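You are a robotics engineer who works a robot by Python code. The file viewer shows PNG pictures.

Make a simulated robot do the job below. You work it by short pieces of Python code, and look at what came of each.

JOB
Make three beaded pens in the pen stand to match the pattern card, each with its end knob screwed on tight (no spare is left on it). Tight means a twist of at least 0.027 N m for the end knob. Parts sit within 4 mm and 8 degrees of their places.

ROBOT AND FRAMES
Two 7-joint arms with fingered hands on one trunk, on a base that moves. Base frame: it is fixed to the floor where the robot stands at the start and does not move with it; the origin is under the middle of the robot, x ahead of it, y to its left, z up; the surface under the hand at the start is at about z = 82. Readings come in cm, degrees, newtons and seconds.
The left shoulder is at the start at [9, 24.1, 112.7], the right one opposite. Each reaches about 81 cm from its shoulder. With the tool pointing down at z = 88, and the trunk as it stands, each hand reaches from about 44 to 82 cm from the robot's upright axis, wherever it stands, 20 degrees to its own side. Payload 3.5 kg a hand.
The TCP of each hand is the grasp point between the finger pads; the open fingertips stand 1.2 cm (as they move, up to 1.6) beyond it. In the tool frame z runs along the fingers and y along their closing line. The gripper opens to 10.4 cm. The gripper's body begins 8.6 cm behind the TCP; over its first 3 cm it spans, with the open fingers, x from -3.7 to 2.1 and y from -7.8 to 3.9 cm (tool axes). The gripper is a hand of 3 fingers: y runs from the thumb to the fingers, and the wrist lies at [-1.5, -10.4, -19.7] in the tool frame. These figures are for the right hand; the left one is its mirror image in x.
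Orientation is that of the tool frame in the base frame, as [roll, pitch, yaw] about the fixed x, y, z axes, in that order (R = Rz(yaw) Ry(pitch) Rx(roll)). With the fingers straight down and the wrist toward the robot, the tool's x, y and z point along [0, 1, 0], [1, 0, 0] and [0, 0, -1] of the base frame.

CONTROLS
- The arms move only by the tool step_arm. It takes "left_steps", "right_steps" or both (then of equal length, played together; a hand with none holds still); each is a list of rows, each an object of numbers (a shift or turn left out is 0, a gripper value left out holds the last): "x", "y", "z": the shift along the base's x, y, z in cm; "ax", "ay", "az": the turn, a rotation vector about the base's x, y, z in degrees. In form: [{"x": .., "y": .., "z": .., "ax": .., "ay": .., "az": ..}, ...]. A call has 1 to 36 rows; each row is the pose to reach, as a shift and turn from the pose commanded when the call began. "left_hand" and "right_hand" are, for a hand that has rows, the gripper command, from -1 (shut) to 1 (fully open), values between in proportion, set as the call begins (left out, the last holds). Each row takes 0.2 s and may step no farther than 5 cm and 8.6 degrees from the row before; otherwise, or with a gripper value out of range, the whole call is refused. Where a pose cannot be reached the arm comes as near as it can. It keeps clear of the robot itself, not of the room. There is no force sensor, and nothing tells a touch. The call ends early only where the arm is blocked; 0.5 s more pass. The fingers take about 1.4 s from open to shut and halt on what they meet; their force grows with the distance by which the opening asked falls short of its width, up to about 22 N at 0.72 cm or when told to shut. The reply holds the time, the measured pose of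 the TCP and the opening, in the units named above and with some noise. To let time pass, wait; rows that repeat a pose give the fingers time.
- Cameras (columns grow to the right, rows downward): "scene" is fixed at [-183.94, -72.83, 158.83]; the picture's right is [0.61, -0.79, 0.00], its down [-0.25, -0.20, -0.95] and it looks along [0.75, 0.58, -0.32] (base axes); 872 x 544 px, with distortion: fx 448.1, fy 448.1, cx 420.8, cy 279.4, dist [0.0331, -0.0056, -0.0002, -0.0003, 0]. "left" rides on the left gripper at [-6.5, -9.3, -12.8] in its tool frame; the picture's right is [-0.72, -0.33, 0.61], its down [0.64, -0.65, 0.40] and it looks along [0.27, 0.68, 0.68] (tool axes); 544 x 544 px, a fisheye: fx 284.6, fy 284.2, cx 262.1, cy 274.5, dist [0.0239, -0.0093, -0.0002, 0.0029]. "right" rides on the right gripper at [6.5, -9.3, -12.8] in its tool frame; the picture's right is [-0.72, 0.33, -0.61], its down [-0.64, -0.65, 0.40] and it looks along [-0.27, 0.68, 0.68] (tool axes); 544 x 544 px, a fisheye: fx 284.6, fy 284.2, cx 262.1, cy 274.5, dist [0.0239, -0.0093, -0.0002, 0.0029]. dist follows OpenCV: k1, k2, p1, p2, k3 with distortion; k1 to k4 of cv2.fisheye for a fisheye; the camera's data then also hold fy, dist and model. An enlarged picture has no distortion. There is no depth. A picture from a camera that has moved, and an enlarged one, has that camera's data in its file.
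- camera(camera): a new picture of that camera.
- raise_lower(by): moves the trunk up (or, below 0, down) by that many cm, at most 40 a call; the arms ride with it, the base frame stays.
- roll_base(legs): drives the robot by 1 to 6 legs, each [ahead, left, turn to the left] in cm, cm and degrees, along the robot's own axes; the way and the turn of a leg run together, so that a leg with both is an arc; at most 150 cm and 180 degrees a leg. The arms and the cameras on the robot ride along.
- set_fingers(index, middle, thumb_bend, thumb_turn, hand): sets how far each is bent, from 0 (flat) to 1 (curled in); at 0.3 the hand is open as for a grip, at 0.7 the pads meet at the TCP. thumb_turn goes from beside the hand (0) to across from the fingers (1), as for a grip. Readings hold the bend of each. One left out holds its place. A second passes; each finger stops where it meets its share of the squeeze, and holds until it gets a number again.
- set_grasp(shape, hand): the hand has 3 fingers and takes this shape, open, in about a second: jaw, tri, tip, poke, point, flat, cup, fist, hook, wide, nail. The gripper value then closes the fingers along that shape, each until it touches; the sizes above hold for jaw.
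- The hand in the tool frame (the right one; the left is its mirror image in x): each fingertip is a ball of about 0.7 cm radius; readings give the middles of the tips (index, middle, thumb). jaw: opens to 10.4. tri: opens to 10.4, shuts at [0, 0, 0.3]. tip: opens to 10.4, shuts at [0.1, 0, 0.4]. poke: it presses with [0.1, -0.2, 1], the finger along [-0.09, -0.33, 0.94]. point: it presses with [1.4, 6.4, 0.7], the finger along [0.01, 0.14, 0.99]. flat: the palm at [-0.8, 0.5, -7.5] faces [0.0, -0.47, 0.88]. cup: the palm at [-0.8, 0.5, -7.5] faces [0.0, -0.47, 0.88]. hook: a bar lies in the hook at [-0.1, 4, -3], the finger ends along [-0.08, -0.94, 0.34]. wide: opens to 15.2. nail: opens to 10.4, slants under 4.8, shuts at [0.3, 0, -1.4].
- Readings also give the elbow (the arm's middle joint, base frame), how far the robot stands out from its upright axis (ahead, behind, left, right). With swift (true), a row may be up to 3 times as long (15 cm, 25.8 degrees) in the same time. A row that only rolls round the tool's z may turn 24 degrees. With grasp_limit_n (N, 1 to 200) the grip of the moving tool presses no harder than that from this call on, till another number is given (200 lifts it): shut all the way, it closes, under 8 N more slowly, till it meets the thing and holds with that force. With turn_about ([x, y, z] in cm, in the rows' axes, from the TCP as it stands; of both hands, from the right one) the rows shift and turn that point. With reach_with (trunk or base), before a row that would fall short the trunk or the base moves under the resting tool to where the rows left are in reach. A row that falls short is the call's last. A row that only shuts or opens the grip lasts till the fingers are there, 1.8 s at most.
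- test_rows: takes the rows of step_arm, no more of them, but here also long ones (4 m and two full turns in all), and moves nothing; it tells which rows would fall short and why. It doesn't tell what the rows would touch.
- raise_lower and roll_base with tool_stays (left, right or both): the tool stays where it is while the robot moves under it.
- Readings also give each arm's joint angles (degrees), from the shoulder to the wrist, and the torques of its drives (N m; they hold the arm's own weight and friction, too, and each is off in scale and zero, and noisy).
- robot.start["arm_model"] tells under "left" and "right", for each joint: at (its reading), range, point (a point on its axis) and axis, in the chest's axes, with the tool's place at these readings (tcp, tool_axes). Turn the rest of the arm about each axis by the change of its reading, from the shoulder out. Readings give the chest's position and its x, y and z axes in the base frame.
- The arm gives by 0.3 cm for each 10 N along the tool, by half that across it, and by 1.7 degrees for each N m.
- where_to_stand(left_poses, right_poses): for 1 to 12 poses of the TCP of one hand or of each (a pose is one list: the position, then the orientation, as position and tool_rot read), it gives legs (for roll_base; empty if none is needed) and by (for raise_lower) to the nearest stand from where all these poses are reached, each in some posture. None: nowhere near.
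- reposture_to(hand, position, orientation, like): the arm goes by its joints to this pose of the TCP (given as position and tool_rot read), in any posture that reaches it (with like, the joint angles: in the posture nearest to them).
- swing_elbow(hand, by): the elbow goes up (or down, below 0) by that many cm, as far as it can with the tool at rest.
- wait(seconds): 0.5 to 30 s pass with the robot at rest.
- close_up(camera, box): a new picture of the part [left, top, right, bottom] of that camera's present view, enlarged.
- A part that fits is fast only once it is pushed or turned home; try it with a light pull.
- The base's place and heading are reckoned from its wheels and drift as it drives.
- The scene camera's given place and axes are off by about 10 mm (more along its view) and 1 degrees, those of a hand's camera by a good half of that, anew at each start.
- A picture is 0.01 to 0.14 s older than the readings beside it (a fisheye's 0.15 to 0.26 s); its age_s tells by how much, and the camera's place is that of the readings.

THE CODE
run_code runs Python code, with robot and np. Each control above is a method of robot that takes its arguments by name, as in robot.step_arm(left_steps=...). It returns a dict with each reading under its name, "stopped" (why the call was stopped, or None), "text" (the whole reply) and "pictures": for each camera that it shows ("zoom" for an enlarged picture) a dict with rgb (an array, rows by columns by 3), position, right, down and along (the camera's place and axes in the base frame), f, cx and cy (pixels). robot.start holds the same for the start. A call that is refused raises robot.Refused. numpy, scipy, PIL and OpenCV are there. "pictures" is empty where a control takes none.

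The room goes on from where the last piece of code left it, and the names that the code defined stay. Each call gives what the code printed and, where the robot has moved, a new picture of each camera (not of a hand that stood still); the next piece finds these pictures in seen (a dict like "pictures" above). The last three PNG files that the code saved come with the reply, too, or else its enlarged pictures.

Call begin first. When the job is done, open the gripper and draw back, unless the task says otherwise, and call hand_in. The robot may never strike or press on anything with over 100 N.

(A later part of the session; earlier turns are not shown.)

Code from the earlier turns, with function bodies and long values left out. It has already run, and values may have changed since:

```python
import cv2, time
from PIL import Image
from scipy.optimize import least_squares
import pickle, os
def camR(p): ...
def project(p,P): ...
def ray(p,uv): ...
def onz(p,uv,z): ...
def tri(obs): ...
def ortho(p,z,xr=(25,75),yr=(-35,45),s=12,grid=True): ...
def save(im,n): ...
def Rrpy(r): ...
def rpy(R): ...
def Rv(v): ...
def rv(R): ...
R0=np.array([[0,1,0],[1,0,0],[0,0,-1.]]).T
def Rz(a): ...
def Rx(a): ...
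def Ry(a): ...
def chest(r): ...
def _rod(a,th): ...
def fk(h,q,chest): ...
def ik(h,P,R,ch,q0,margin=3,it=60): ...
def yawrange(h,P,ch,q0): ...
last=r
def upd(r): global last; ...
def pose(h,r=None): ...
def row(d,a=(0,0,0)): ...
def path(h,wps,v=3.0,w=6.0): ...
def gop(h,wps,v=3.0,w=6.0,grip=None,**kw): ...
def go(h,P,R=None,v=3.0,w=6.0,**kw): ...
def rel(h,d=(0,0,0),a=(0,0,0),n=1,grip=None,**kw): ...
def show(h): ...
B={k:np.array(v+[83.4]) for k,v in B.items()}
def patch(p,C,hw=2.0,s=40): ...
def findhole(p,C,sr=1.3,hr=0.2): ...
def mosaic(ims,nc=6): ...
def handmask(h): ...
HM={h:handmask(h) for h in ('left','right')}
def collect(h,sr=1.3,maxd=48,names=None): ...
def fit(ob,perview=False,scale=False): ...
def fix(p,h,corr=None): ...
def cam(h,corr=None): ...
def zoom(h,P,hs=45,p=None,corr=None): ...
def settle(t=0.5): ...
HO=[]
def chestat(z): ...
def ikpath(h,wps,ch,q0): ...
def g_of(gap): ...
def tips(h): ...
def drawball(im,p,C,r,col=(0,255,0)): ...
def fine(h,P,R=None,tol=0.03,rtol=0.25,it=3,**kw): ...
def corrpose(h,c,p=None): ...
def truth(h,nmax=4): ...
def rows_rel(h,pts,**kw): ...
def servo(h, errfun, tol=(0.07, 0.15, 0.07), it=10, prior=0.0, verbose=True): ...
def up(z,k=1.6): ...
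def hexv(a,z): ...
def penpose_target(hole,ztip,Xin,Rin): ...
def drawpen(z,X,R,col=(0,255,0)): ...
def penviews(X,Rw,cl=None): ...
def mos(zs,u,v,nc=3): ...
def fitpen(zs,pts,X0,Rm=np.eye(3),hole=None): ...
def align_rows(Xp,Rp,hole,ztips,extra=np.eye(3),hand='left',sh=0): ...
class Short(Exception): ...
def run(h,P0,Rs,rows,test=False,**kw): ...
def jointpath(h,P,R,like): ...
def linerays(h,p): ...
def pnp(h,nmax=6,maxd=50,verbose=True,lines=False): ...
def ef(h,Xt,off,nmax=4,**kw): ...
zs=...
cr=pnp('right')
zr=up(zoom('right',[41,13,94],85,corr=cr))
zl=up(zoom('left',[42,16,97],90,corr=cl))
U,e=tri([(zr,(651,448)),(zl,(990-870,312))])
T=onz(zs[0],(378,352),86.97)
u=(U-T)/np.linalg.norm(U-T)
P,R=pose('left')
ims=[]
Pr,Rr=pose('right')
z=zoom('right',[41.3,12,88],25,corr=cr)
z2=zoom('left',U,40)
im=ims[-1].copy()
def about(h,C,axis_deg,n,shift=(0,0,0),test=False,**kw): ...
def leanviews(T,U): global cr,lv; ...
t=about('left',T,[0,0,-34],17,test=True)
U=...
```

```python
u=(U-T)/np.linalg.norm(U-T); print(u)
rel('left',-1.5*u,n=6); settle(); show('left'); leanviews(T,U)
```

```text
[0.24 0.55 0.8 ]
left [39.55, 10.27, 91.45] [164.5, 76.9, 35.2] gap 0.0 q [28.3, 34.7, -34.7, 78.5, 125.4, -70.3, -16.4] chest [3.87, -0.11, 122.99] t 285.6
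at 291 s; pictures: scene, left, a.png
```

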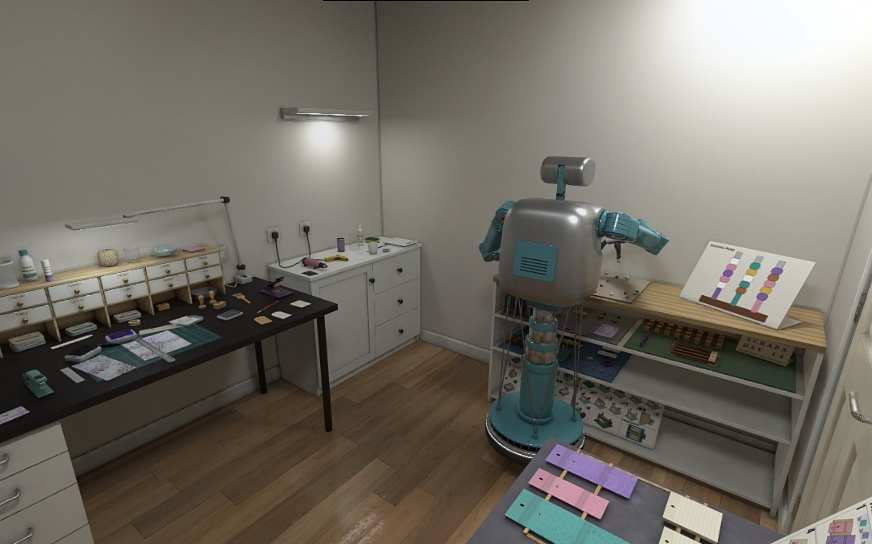

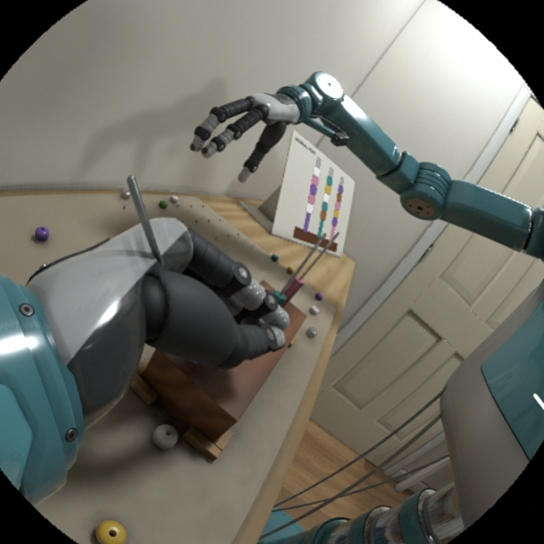

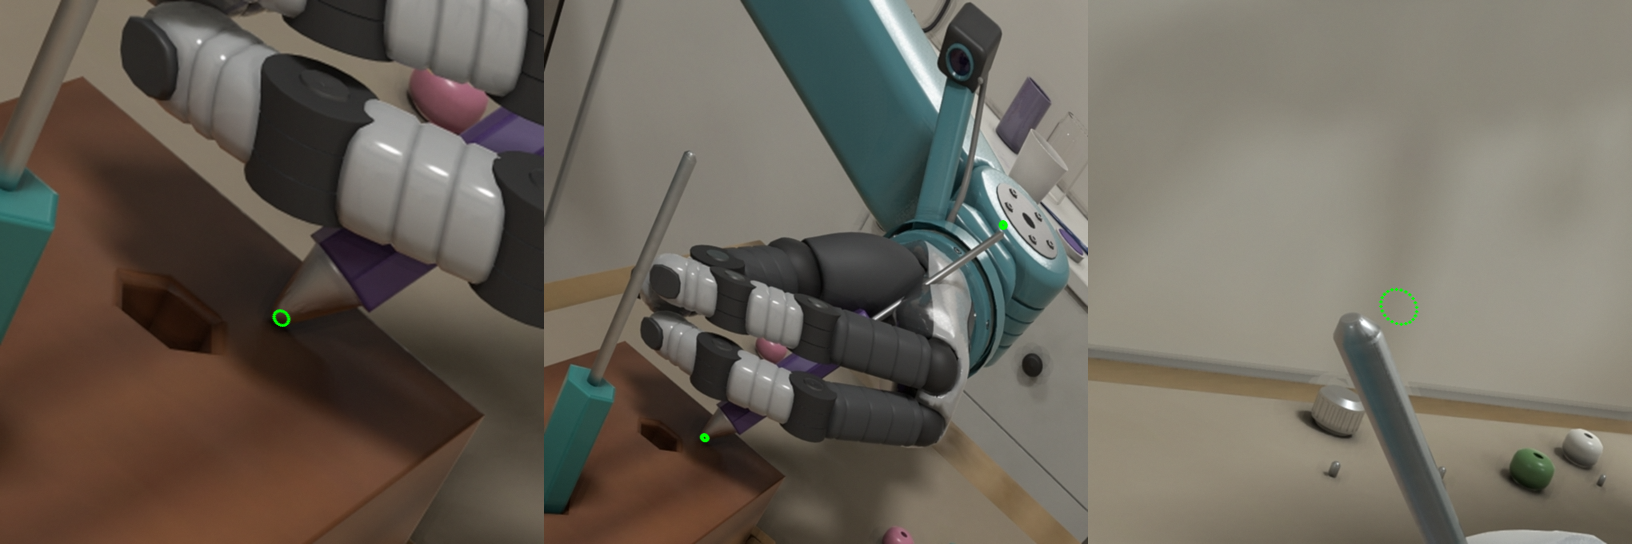

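```python
hz=np.array([u[0],u[1],0]); hz/=np.linalg.norm(hz)
def ud(th): return hz*np.sin(np.radians(th))+np.array([0,0,np.cos(np.radians(th))])
rel('left',9.7*(ud(44)-ud(38)),n=5); 
a=zoom('right',T+[0,0,0.5],22,corr=cr)['rgb']
rel('left',-0.6*ud(55),n=4); show('left')
U=T+14.3*ud(44); leanviews(T,U); 
save(mosaic([a]+[z['rgb'] for z in lv[:2]],3),'a')
```

```text
left [39.73, 10.64, 90.79] [164.5, 76.9, 35.2] gap 0.0 q [28.4, 33.8, -34.7, 76.0, 125.3, -71.3, -18.1] chest [3.87, -0.11, 122.99] t 295.8
at 301 s; pictures: scene, left, a.png
```

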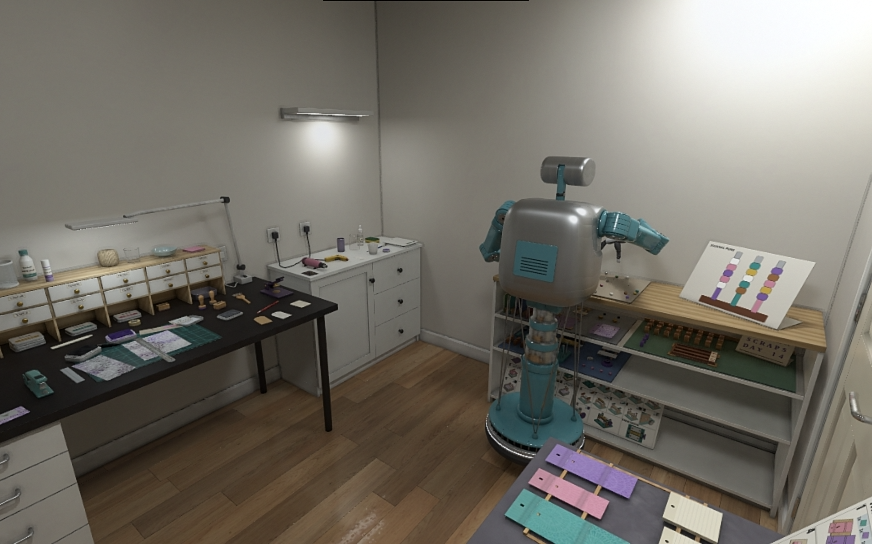

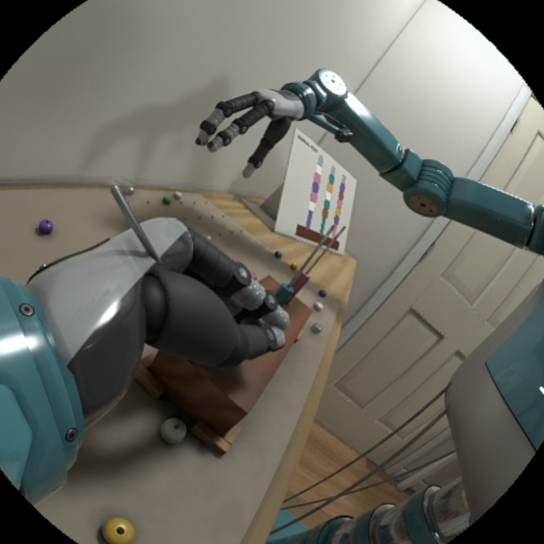

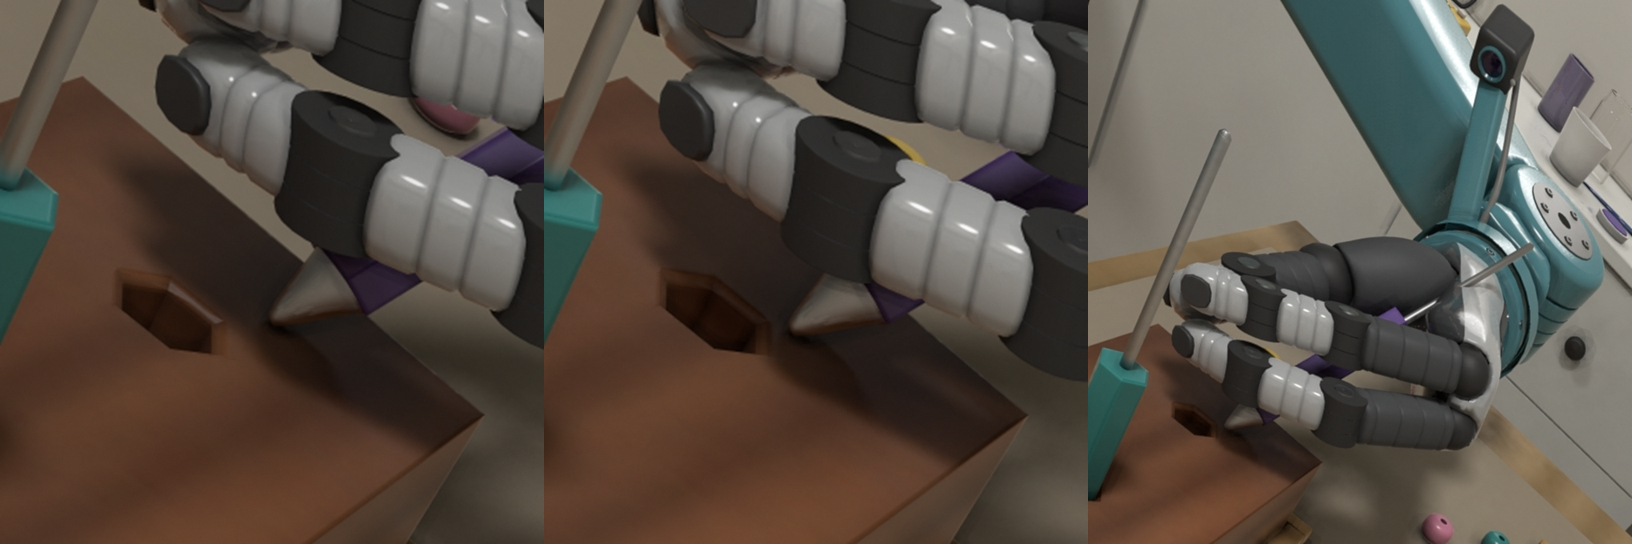

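```python
T=onz(lv[0],(793-544,332),86.97); d=np.r_[HO[0][:2]-T[:2],0]; print(T,d)
dn=d/np.linalg.norm(d); ims=[]
for k in range(2):
    rel('left',dn*0.45+[0,0,-0.12],n=3); ims.append(zoom('right',[41.4,12,87.4],22,corr=cr)['rgb'])
show('left'); leanviews(T,U); save(mosaic(ims+[lv[1]['rgb']],3),'a')
```

```text
[41.44 11.18 86.97] [-0.75 -0.87  0.  ]
left [39.09, 9.86, 90.42] [164.5, 76.9, 35.2] gap 0.0 q [27.2, 33.6, -34.9, 77.4, 124.8, -70.2, -18.1] chest [3.87, -0.11, 122.99] t 305.5
at 311 s; pictures: scene, left, a.png
```

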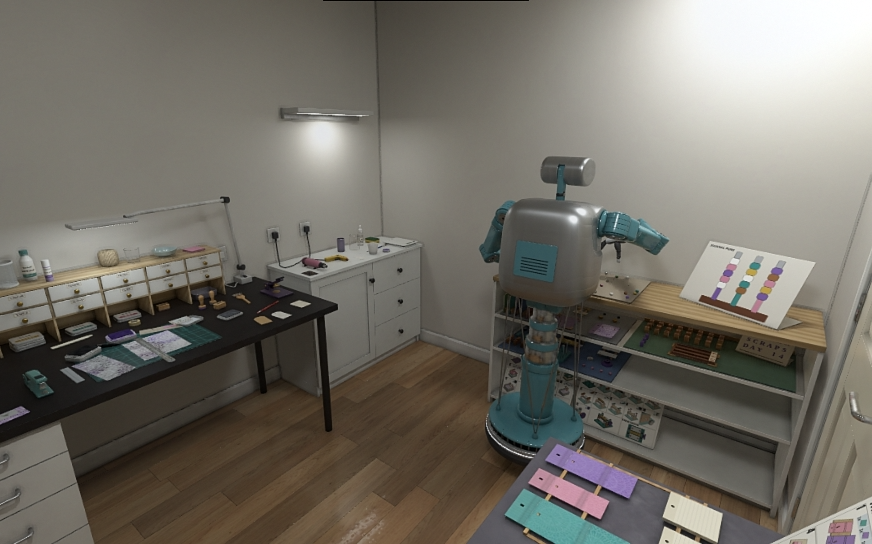

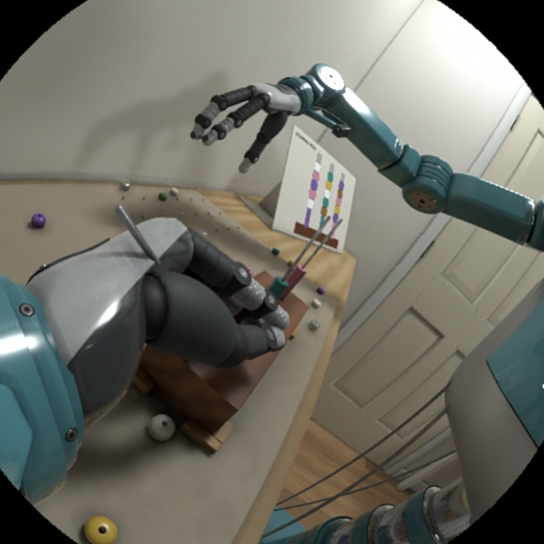

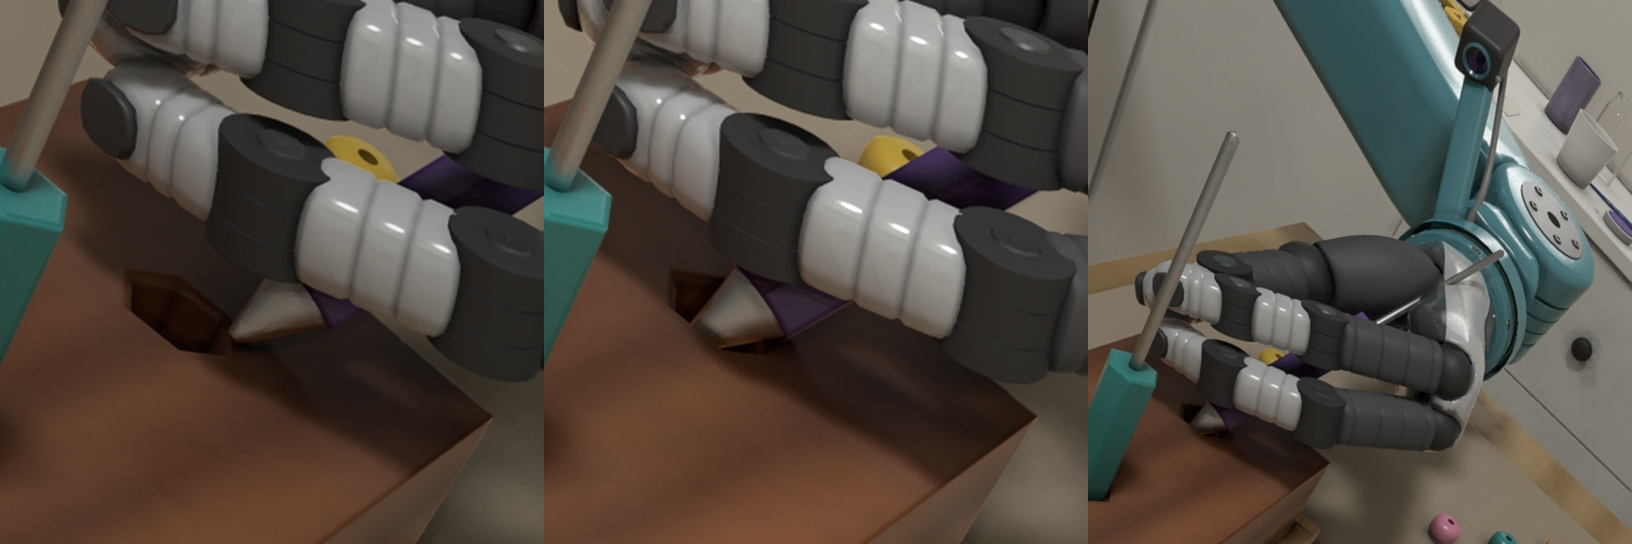

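```python
P,R=pose('left'); ct=np.array([-1.3,-1.1,-8.8]); Q=np.array([40.70,10.31,86.6]); C0=P+R@ct; v=C0-Q
L0=np.linalg.norm(v); th0=np.degrees(np.arccos(v[2]/L0)); hz=np.r_[v[:2]/np.linalg.norm(v[:2]),0]; Rl0=R.copy(); print(C0,L0,th0,hz)
def leanpose(th,de,L=10.0):
    R=Rz(de)@Rl0; C=Q+L*(np.sin(np.radians(th))*(Rz(de)@hz)+[0,0,np.cos(np.radians(th))]); return C-R@ct,R
def leanpath(a,b,n): return [leanpose(*(np.array(a,float)+(np.array(b)-np.array(a))*i/n)) for i in range(1,n+1)]
full=leanpath((th0,0,L0),(30,42,10),14)+leanpath((30,42,10),(25,84,10),14)+leanpath((25,84,10),(0,84,10),6)
print(run('left',P,R,full,test=True)); print(np.array([p for p,r in full])[::4])
```

```text
[43.4  17.07 93.54] 10.060432400647608 46.37119112534825 [0.37 0.93 0.  ]
every row is in reach
left fingertips at the last pose, as now bent (base frame): [[48.0, 5.1, 94.2], [47.9, 5.6, 92.5], [47.3, 4.7, 93.3]]
[[39.07  9.64 90.56]
 [39.17  8.7  91.11]
 [39.6   7.77 91.6 ]
 [40.36  6.94 92.04]
 [41.23  6.64 92.23]
 [42.13  6.67 92.35]
 [43.03  6.91 92.46]
 [44.28  6.93 92.82]
 [46.78  5.61 93.45]]
at 313 s; pictures: scene
```

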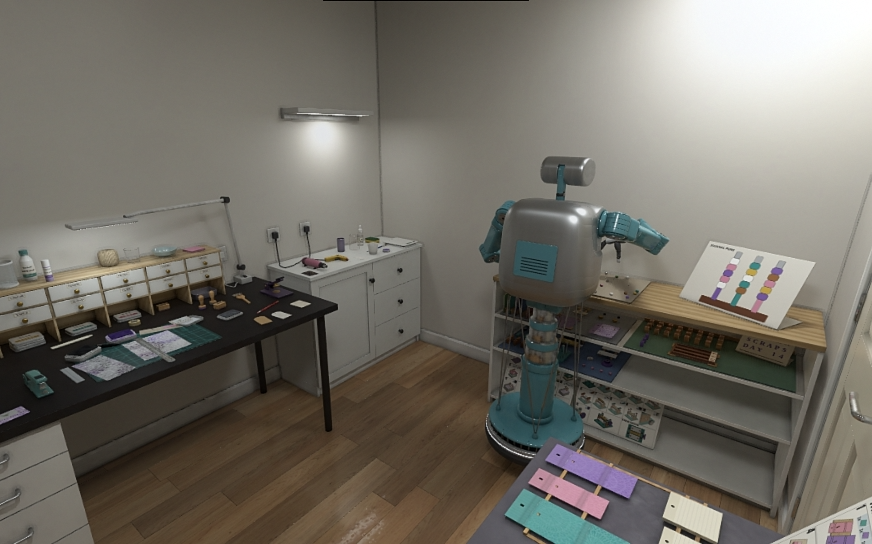

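```python
run('left',P,R,full[:14]); settle(); show('left')
def lv2():
    global cr
    cr=pnp('right',verbose=False); P,R=pose('left')
    save(mosaic([zoom('right',[40.7,10.3,88],22,corr=cr)['rgb'],zoom('right',[40.7,12,93],60,corr=cr)['rgb'],zoom('left',P+R@ct+[0,0,1],90)['rgb']],3),'a')
lv2()
```

```text
left [40.54, 6.86, 92.11] [165.0, 76.8, 77.6] gap 0.0 q [6.0, 43.3, -37.7, 112.7, 106.9, -7.1, 4.7] chest [3.85, -0.11, 123.05] t 319.4
at 324 s; pictures: scene, left, a.png
```

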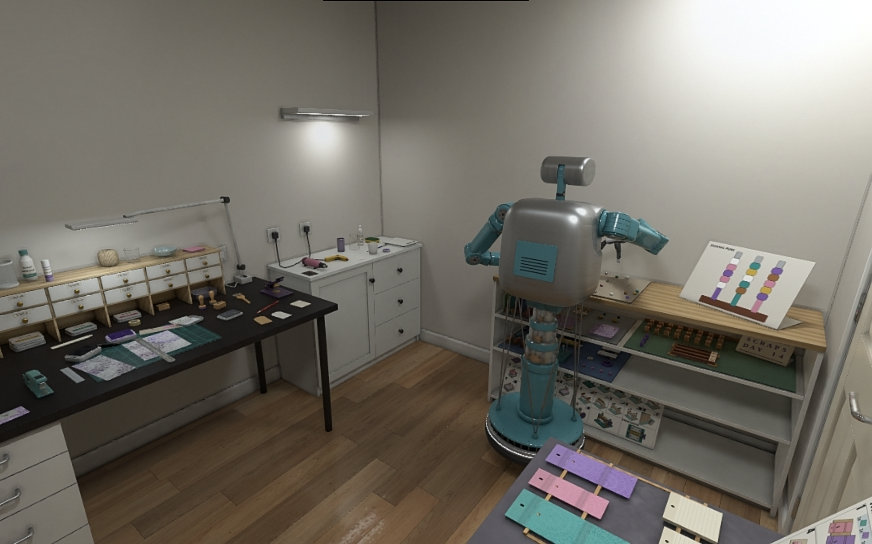

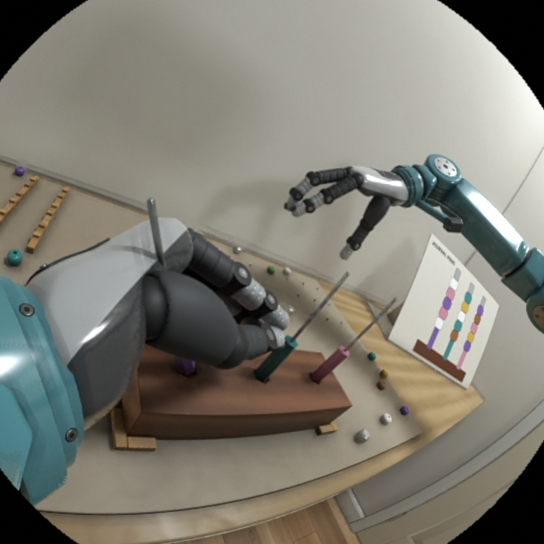

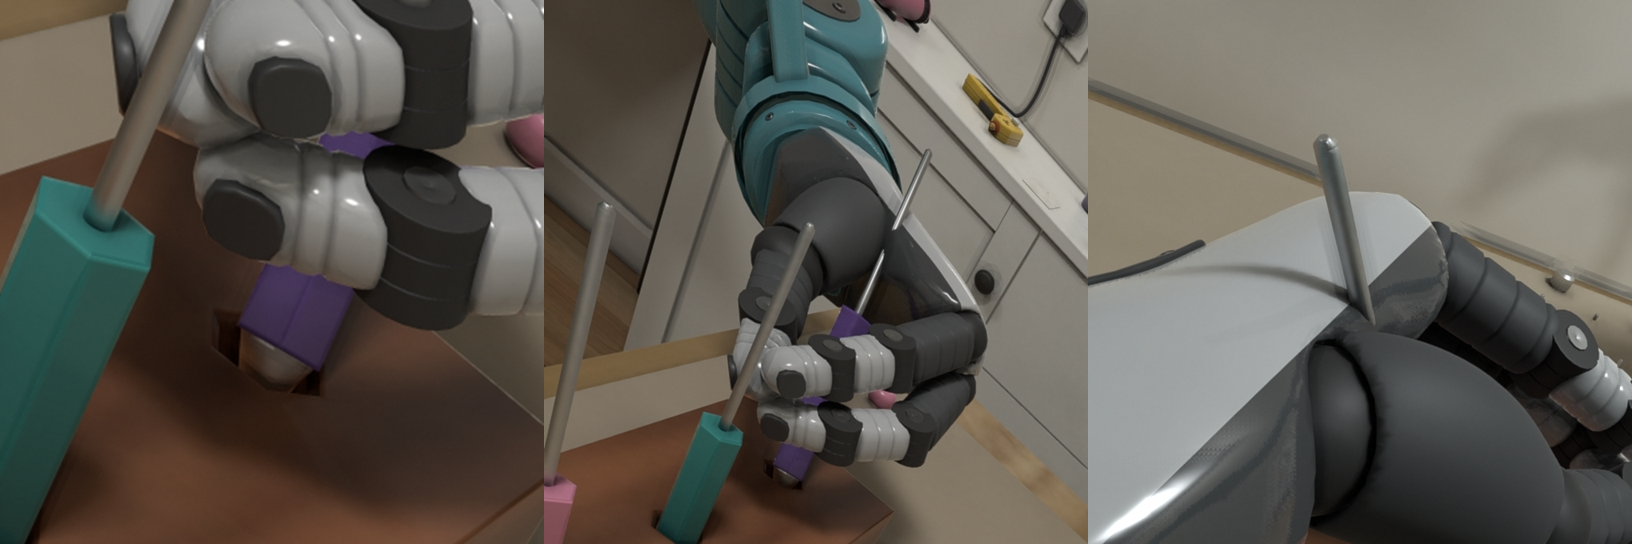

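```python
run('left',*full[13],full[14:28]+leanpath((25,84,10),(15,84,10),5)); settle(); show('left'); print(last['left_elbow']); lv2()
```

```text
left [44.93, 6.45, 93.13] [165.7, 76.8, 120.3] gap 0.0 q [13.8, 32.0, -60.6, 118.8, 123.9, 58.2, -19.6] chest [3.91, 0.04, 123.05] t 331.2
[10.76, 37.97, 96.51]
at 336 s; pictures: scene, left, a.png
```

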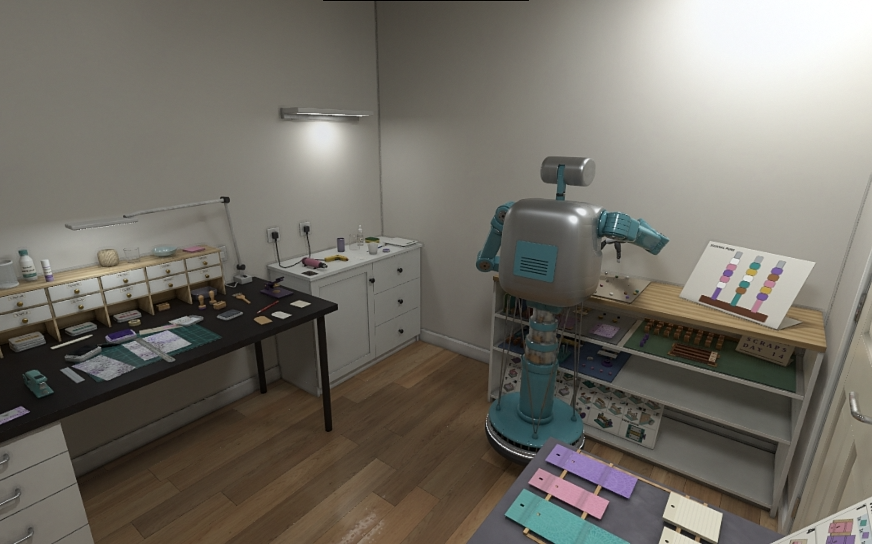

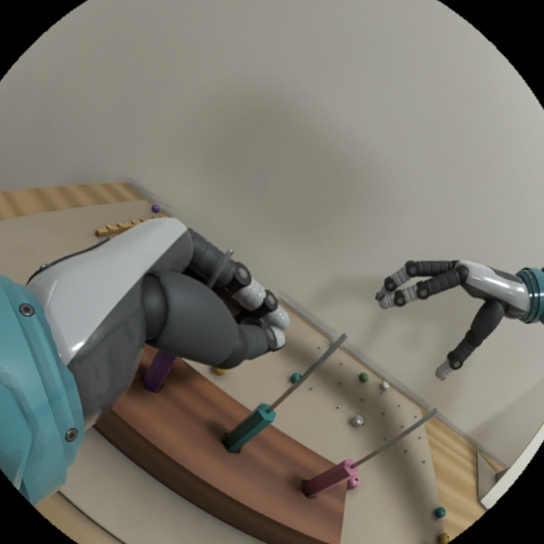

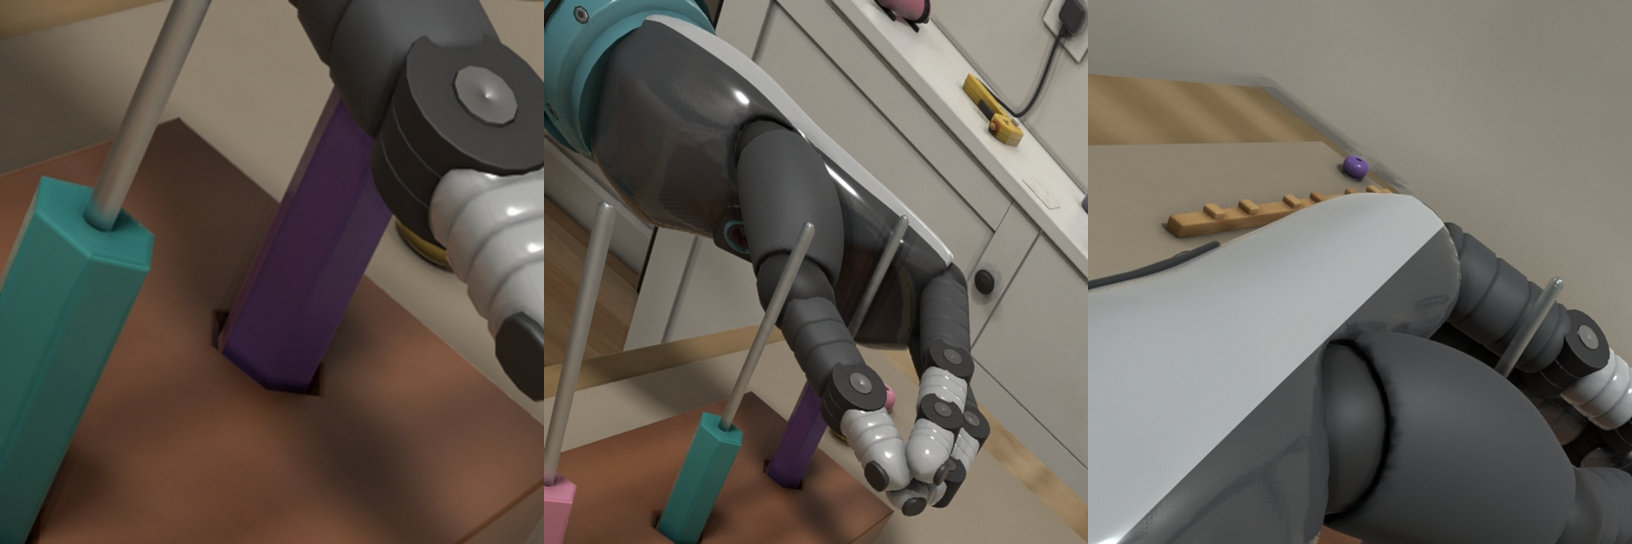

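```python
P,R=pose('left')
print(gop('left',[(P+[0,0,10],R),([46,22,105],R)],test=True))
go('left',P+[0,0,10],R,v=1.0); show('left')
go('left',[48,24,105],R); show('left')
q1,e,T=jointpath('left',[52,34,108],R0,[70,45,-65,110,35,-90,55]); print(q1,e); print(T)
save(zoom('right',[40.7,4,92],60)['rgb'],'a')
```

```text
every row is in reach
left fingertips at the last pose, as now bent (base frame): [[46.8, 21.8, 105.7], [46.7, 22.3, 104.0], [46.0, 21.5, 104.8]]
left [45.23, 6.58, 102.91] [166.4, 76.8, 121.1] gap 0.0 q [20.1, 32.0, -57.1, 135.5, 139.9, 69.3, -37.8] chest [3.91, 0.04, 123.05] t 341.0
left [47.96, 24.26, 105.24] [163.7, 76.8, 118.2] gap 0.0 q [11.4, 72.1, -36.6, 136.9, 149.9, 47.4, -9.0] chest [3.91, 0.04, 123.15] t 342.9
[ 72.47  65.81 -51.25 110.71  63.13 -80.33  39.1 ] 5.534605150213281e-05
[[ 47.87  24.21 105.31]
 [ 48.23  20.48 109.39]
 [ 47.48  17.15 111.93]
 [ 46.3   14.6  112.76]
 [ 45.34  13.2  112.08]
 [ 45.07  13.21 110.36]
 [ 45.68  14.79 108.26]
 [ 47.1   17.92 106.48]
 [ 48.97  22.42 105.63]
 [ 50.79  27.94 106.1 ]
 [ 52.    34.   108.  ]]
at 344 s; pictures: scene, left, a.png
```

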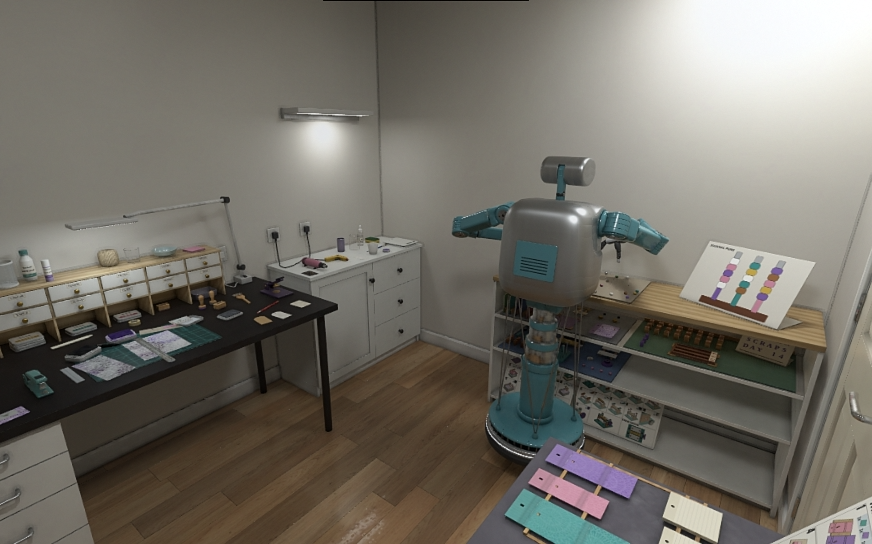

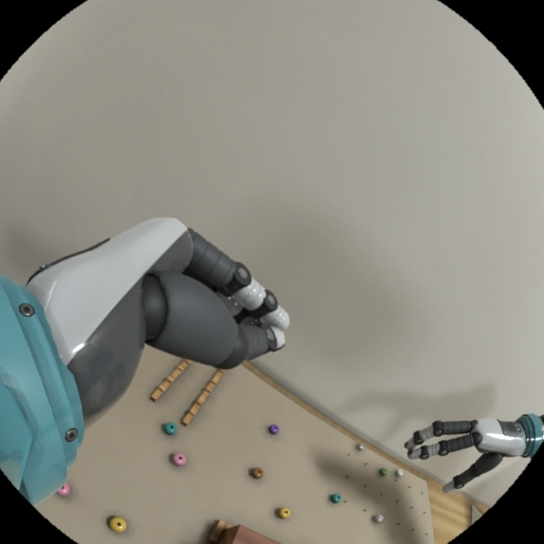

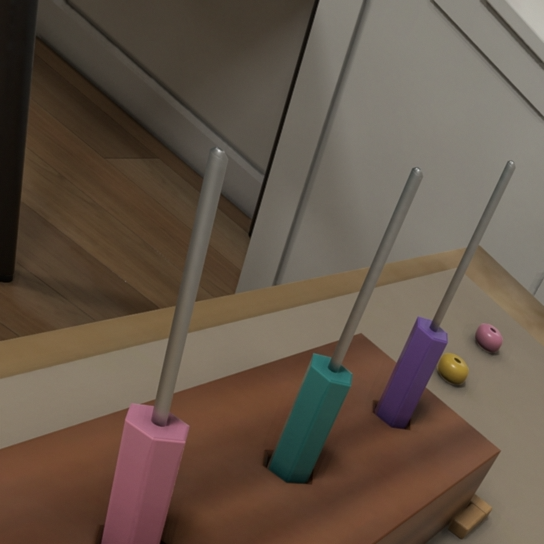

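```python
upd(robot.reposture_to(hand='left',position=[52,34,108],orientation=rpy(R0).tolist(),like=q1.tolist()))
upd(robot.set_grasp(shape='tri',hand='left'))
go('left',[50,22,100],Rz(-75)@R0); settle(); show('left')
cl=pnp('left'); cr=pnp('right')
Zs=[zoom(h,[40.7,y,97.3],22,corr=c) for h,c in (('left',cl),('right',cr)) for y in (10.31,3.8,-2.71)]
Zb=[zoom(h,B[k]-[0,0,0.6],22,corr=c) for h,c,k in (('left',cl,'pi3'),('right',cr,'pi1'),('right',cr,'ye1'))]
save(mosaic([z['rgb'] for z in Zs+Zb],3),'a')
```

```text
left [49.83, 22.17, 100.03] [179.7, 0.0, 14.9] gap 10.21 q [66.5, 51.1, -53.1, 94.3, 96.1, -74.8, -40.2] chest [4.04, -0.0, 122.94] t 354.4
pnp left ['ye2', 'pi1', 'te1', 'wh1', 'br1', 'ye1'] 0 [-0.02 -0.04 -0.04 -0.03  0.05 -0.13] maxres 0.5
pnp right ['pi3', 'wh2', 'te2', 'ye1', 'br1', 'pu2'] 0 [-0.1  -0.    0.07 -0.02 -0.02 -0.02] maxres 1.0
at 367 s; pictures: scene, left, a.png
```

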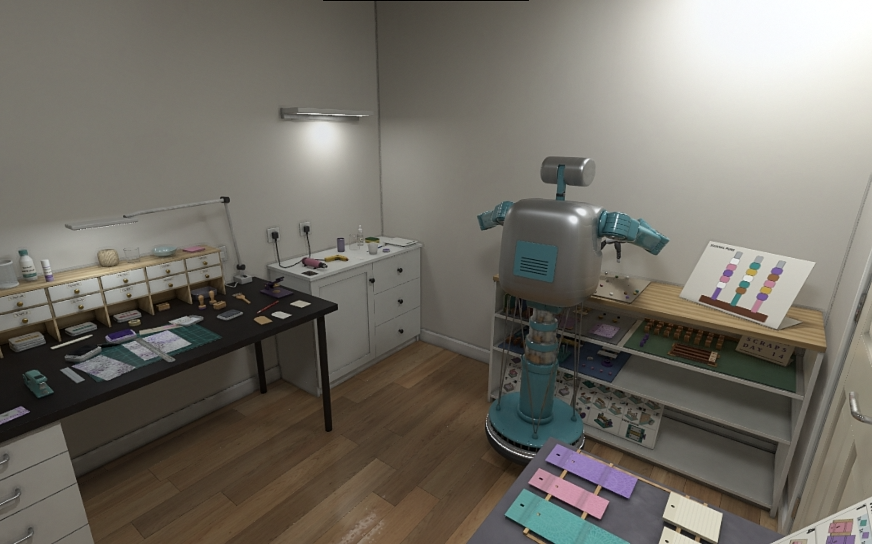

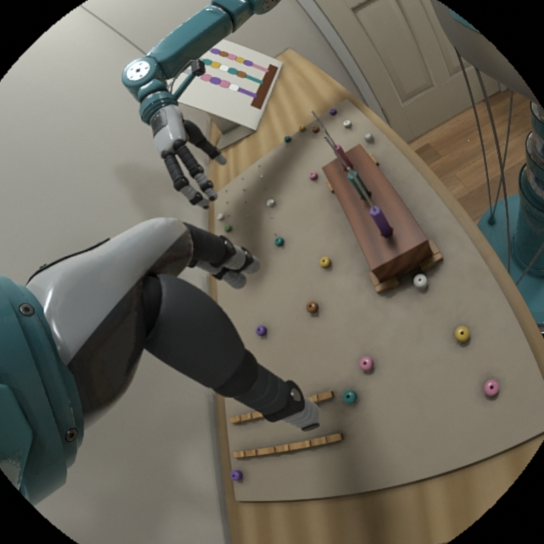

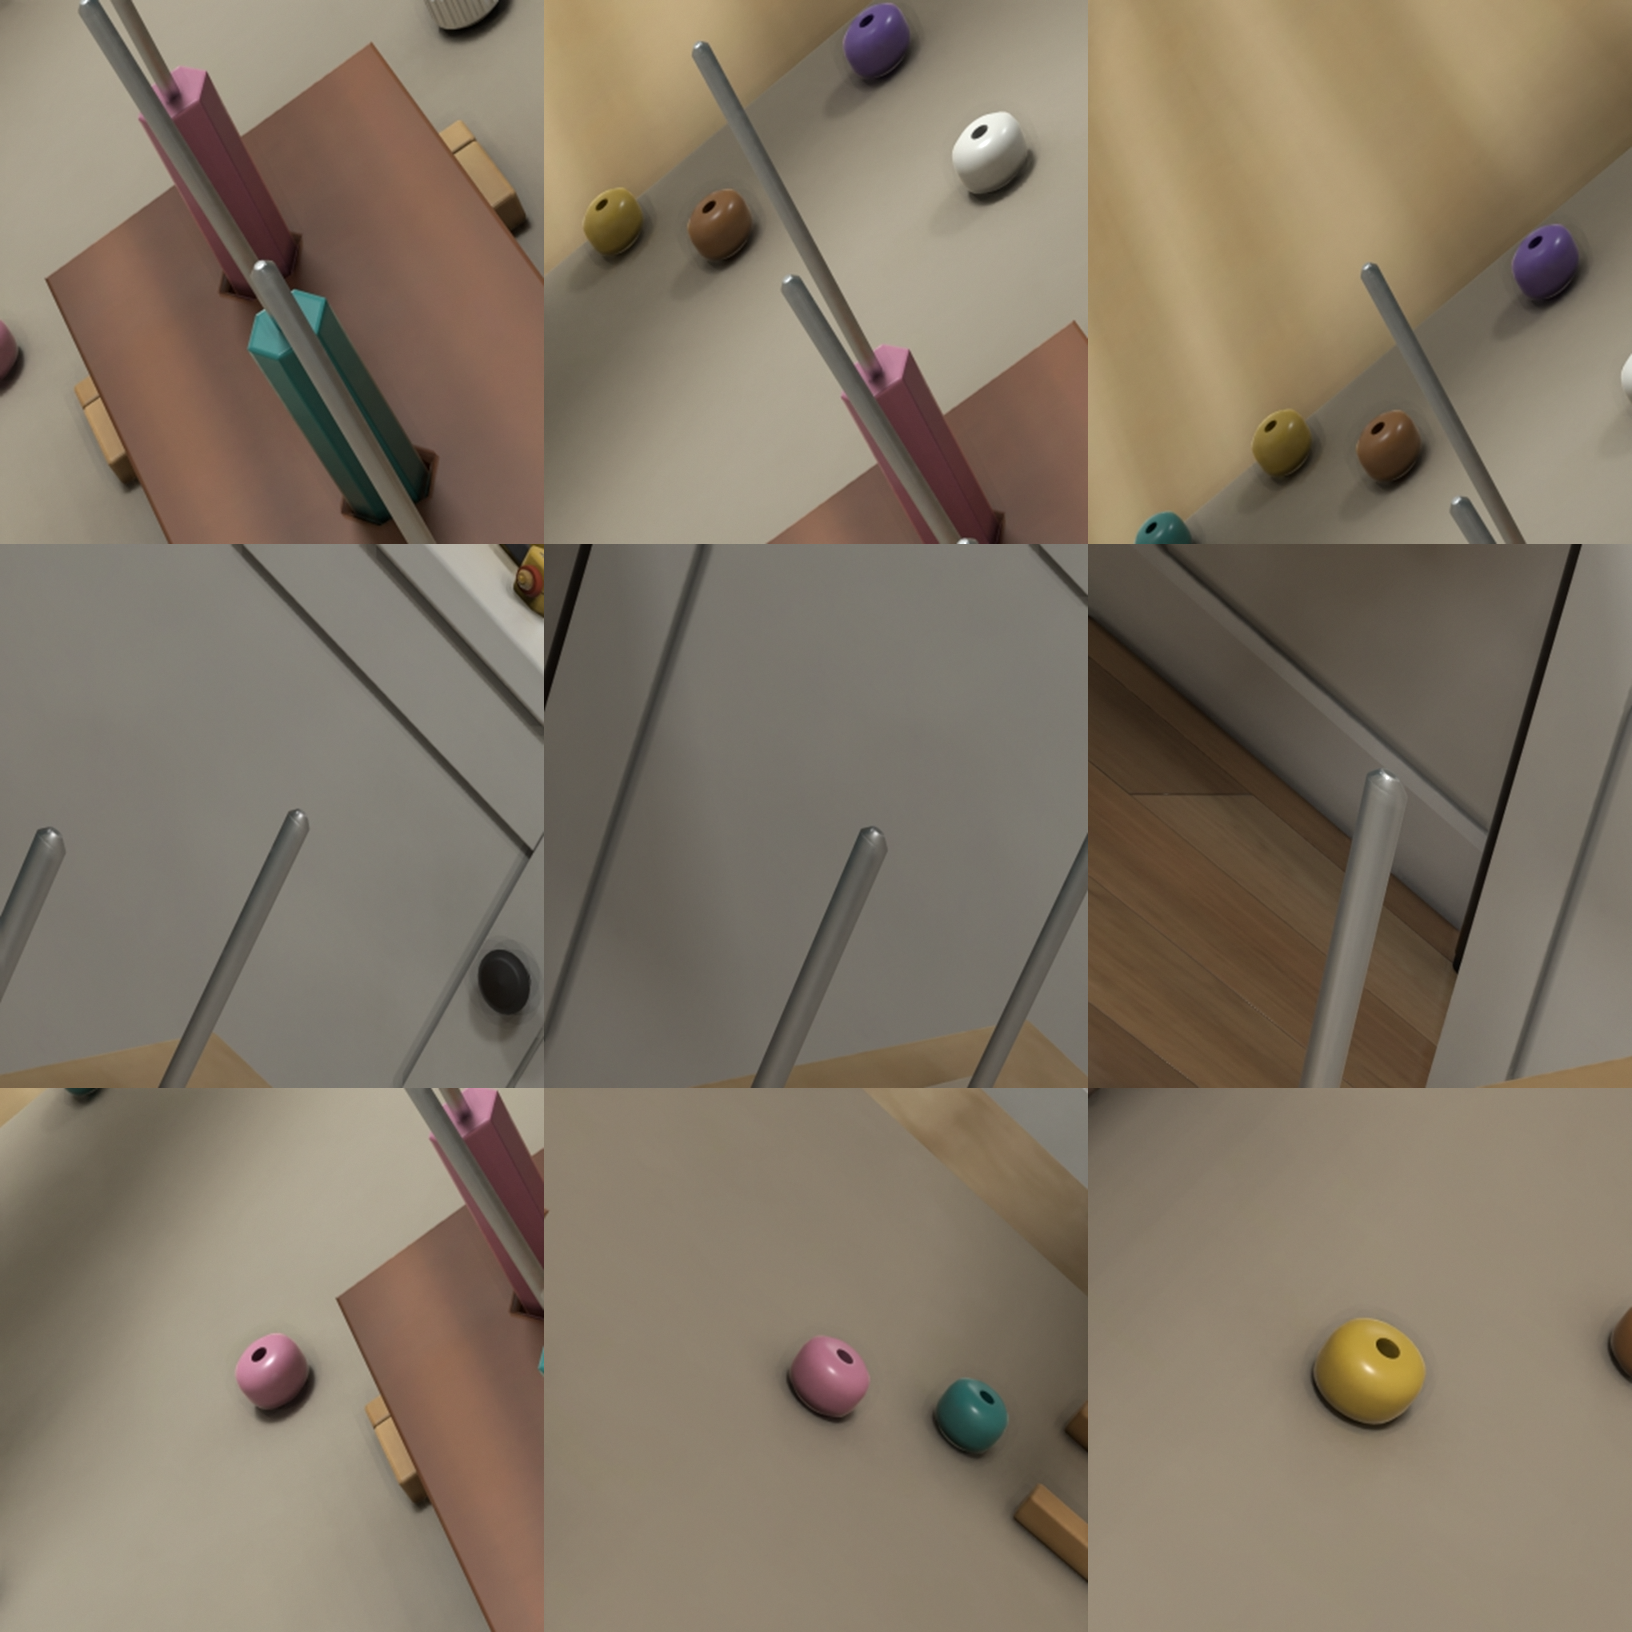

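```python
RT={}
for k,i,a,b in (('purple',0,(261,264),(299,812-544)),('teal',1,(790-544,279),(873-544,830-544)),('pink',2,(1368-1088,266),(1384-1088,772-544))):
    X,e=tri([(Zs[i],a),(Zs[i+3],b)]); RT[k]=X; print(k,X,e[0].round(3))
def beadpts(C,ax,a=0.78,b=0.6,n=3.0):
    t=np.linspace(-np.pi/2,np.pi/2,25); r=a*np.abs(np.cos(t))**(2/n); z=b*np.sign(t)*np.abs(np.sin(t))**(2/n)
    ph=np.linspace(0,2*np.pi,48,endpoint=False); e1=np.cross(ax,[1,0.01,0]); e1/=np.linalg.norm(e1); e2=np.cross(ax,e1)
    return (C+r[:,None,None]*(np.cos(ph)[None,:,None]*e1+np.sin(ph)[None,:,None]*e2)+z[:,None,None]*np.array(ax)).reshape(-1,3)
dirs=np.stack([np.cos(np.linspace(0,2*np.pi,36,endpoint=False)),np.sin(np.linspace(0,2*np.pi,36,endpoint=False))],1)
sup=[]
for z,k in zip(Zb,('pi3','pi1','ye1')):
    lab=cv2.cvtColor(z['rgb'],cv2.COLOR_RGB2LAB).astype(float); ch_=lab[...,1] if k[0]=='p' else lab[...,2]
    uv=project(z,B[k]-[0,0,0.6]); bg=np.median(ch_); fg=ch_[int(uv[1]),int(uv[0])]
    m=(ch_>bg+0.4*(fg-bg)).astype(np.uint8); n_,lb=cv2.connectedComponents(m); m=lb==lb[int(uv[1]),int(uv[0])]
    pts=np.argwhere(m)[:,::-1]; sup.append((pts@dirs.T).max(0)+0.3)
def res(x): return np.concatenate([(project(z,beadpts(B[k]-[0,0,x[3]],[0,0,1],*x[:3]))@dirs.T).max(0)-s for z,k,s in zip(Zb,('pi3','pi1','ye1'),sup)])
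s=least_squares(res,[0.78,0.6,3,0.6],loss='soft_l1'); print(s.x.round(3).tolist(),np.std(s.fun))
print('mat',tri([(cam('left',cl),(339,97)),(cam('right',cr),(0,0))])[0] if 0 else '')
```

```text
purple [40.63 10.33 97.67] 0.008
teal [40.85  3.96 97.66] 0.007
pink [40.36 -2.51 97.67] 0.01
[0.777, 0.578, 3.487, 0.552] 0.8904373670011149
mat
at 367 s; pictures: none, as the robot has not moved
```

```python
def pnp(h,nmax=6,maxd=50,verbose=True,force=None,out=None):
    p=cam(h); cand=[]
    for k,C in B.items():
        u,v=project(p,C); d=C-p['position']; D=np.linalg.norm(d)
        if k==force: cand.append((0,k)); continue
        if not(20<u<524 and 20<v<524) or np.hypot(u-262,v-274)>280 or HM[h][int(v),int(u)] or D>maxd or -d[2]/D<0.4: continue
        cand.append((D+(15 if -d[2]/D>0.95 else 0),k))
    ob=[]
    for _,k in sorted(cand):
        D=np.linalg.norm(B[k]-p['position']); z=zoom(h,B[k],max(22,int(285*2.0/D)),p)
        try: X,sc,rad,im=findhole(z,B[k],0.5)
        except Exception: continue
        if sc>0.4 and 0.183<rad<0.215: d=X-z['position']; ob.append((k,d/np.linalg.norm(d)))
        if len(ob)>=nmax: break
    def res(v):
        R=Rv(v[3:]); return np.concatenate([np.cross(B[k]-p['position']-v[:3],R@d)/0.005 for k,d in ob]+[v/[.08,.08,.08,.08,.08,.08]])
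    s=least_squares(res,np.zeros(6),loss='soft_l1')
    if out is not None: out['seen']=[k for k,d in ob]
    if verbose: print('pnp',h,[k for k,d in ob],s.x,'maxres',(np.abs(s.fun[:-6]).max()).round(1) if ob else None)
    return s.x
def Rb(psi): return Rz(psi)@Ry(-2)@R0
GB={'left':np.array([0.0,0.05,0.33]),'right':np.array([0.0,0.05,0.33])}
ZG=83.62
def approach(h,k,psi,gap=2.4):
    Xt=np.r_[B[k][:2],ZG]; R=Rb(psi)
    go(h,Xt-R@GB[h]+[0,0,2.0],R,grip=g_of(gap)); settle()
    d=ef(h,Xt+[0,0,2.0],GB[h],3,force=k)(); print('hover err',d)
    rel(h,d*0.7+[0,0,-1.0],n=2); rel(h,[0,0,-0.9],n=3); settle()
    return servo(h,ef(h,Xt,GB[h],3,force=k),(0.09,0.09,0.08))
go('left',[54,16,95],Rb(10),grip=g_of(2.4))
print(approach('left','br1',10)); pnp('left',force='br1')
zb0=zoom('left',B['br1'],42); save(mosaic([zb0['rgb'],zoom('right',B['br1'],25)['rgb']]),'a')
```

```text
hover err [ 0.18 -0.11  0.03]
  err [-0.12  0.05 -0.26]
  err [-0.03 -0.09 -0.36]
  err [ 0.15 -0.06 -0.19]
  err [-0.02 -0.03 -0.29]
  err [-0.05 -0.11 -0.13]
  err [ 0.21 -0.03 -0.22]
  err [ 0.14  0.02 -0.21]
  err [ 0.16  0.03 -0.2 ]
  err [ 0.07 -0.15 -0.14]
  err [ 0.12 -0.11 -0.29]
  err [ 0.04 -0.11 -0.27]
(False, array([ 0.04, -0.11, -0.27]), array([ 0.  , -0.01, -0.02]))
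pnp left ['ye1', 'te2', 'pi1'] [-0.04 -0.05 -0.08  0.06  0.04  0.01] maxres 0.2
at 422 s; pictures: scene, left, a.png
```

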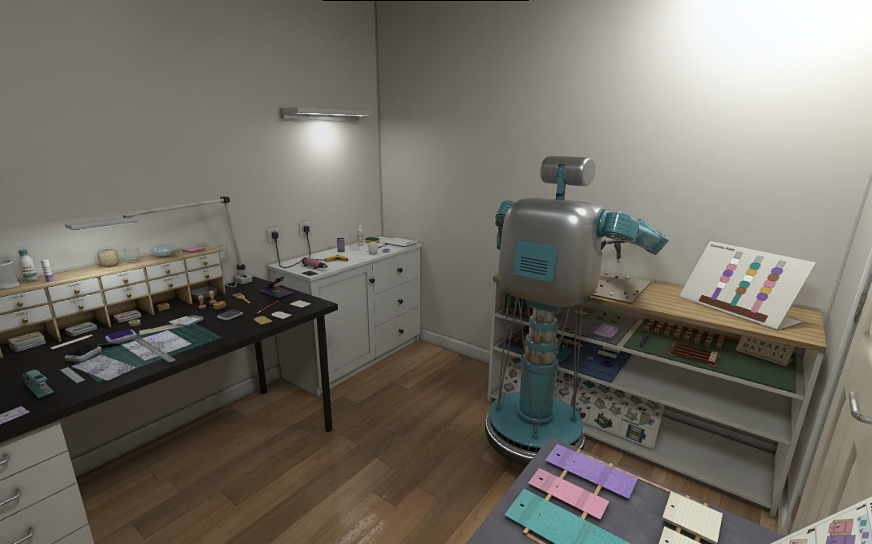

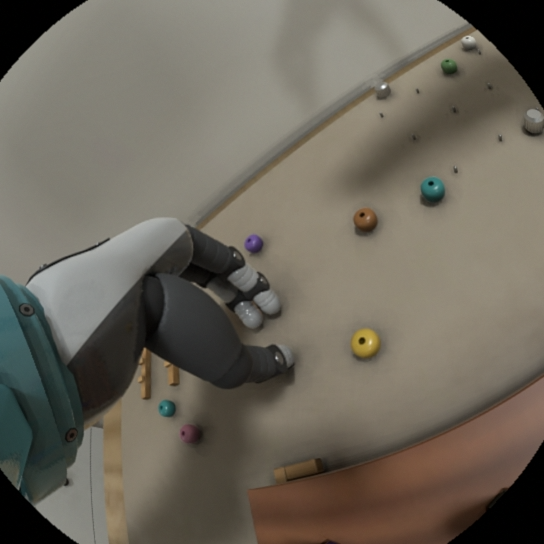

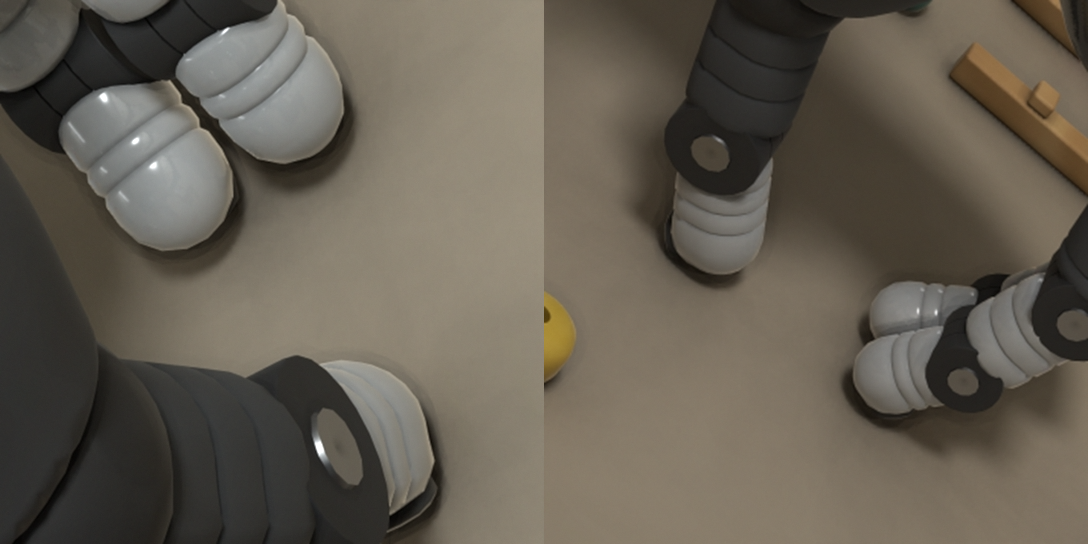

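```python
show('left'); print(last['left_fingertips'],last['left_joint torques'])
rel('left',[0,0,3],n=4); show('left')
import glob
fs=sorted(glob.glob('*_zoom.png'),key=os.path.getmtime); print(len(fs),fs[-60:][0])
ims=[]
for f in fs[-56:-32]:
    im=cv2.resize(np.array(Image.open(f).convert('RGB')),(240,240),interpolation=cv2.INTER_AREA); cv2.putText(im,f[:5],(2,14),0,0.5,(255,255,0),1); ims.append(im)
save(mosaic(ims,6),'a')
```

```text
left [53.52, 12.65, 84.25] [178.1, 0.1, 99.8] gap 2.31 q [52.1, 27.3, -68.2, 96.4, 14.9, -79.6, 73.2] chest [3.75, -0.03, 123.15] t 416.3
[[-0.76, 1.86, 0.43], [0.94, 1.94, 0.35], [0.0, -1.96, 0.23]] [6.27, 1.34, 0.88, 1.03, 0.32, 0.35, 0.13]
left [53.66, 12.61, 86.5] [177.8, -0.1, 99.9] gap 2.27 q [54.5, 28.0, -68.1, 99.3, 17.0, -82.8, 73.2] chest [3.89, 0.14, 123.18] t 425.2
Traceback (most recent call last):
  File "code74", line 5, in <module>
    fs=sorted(glob.glob('*_zoom.png'),key=os.path.getmtime); print(len(fs),fs[-60:][0])
                                                                           ~~~~~~~~^^^
IndexError: list index out of range
at 425 s; pictures: scene, left
```

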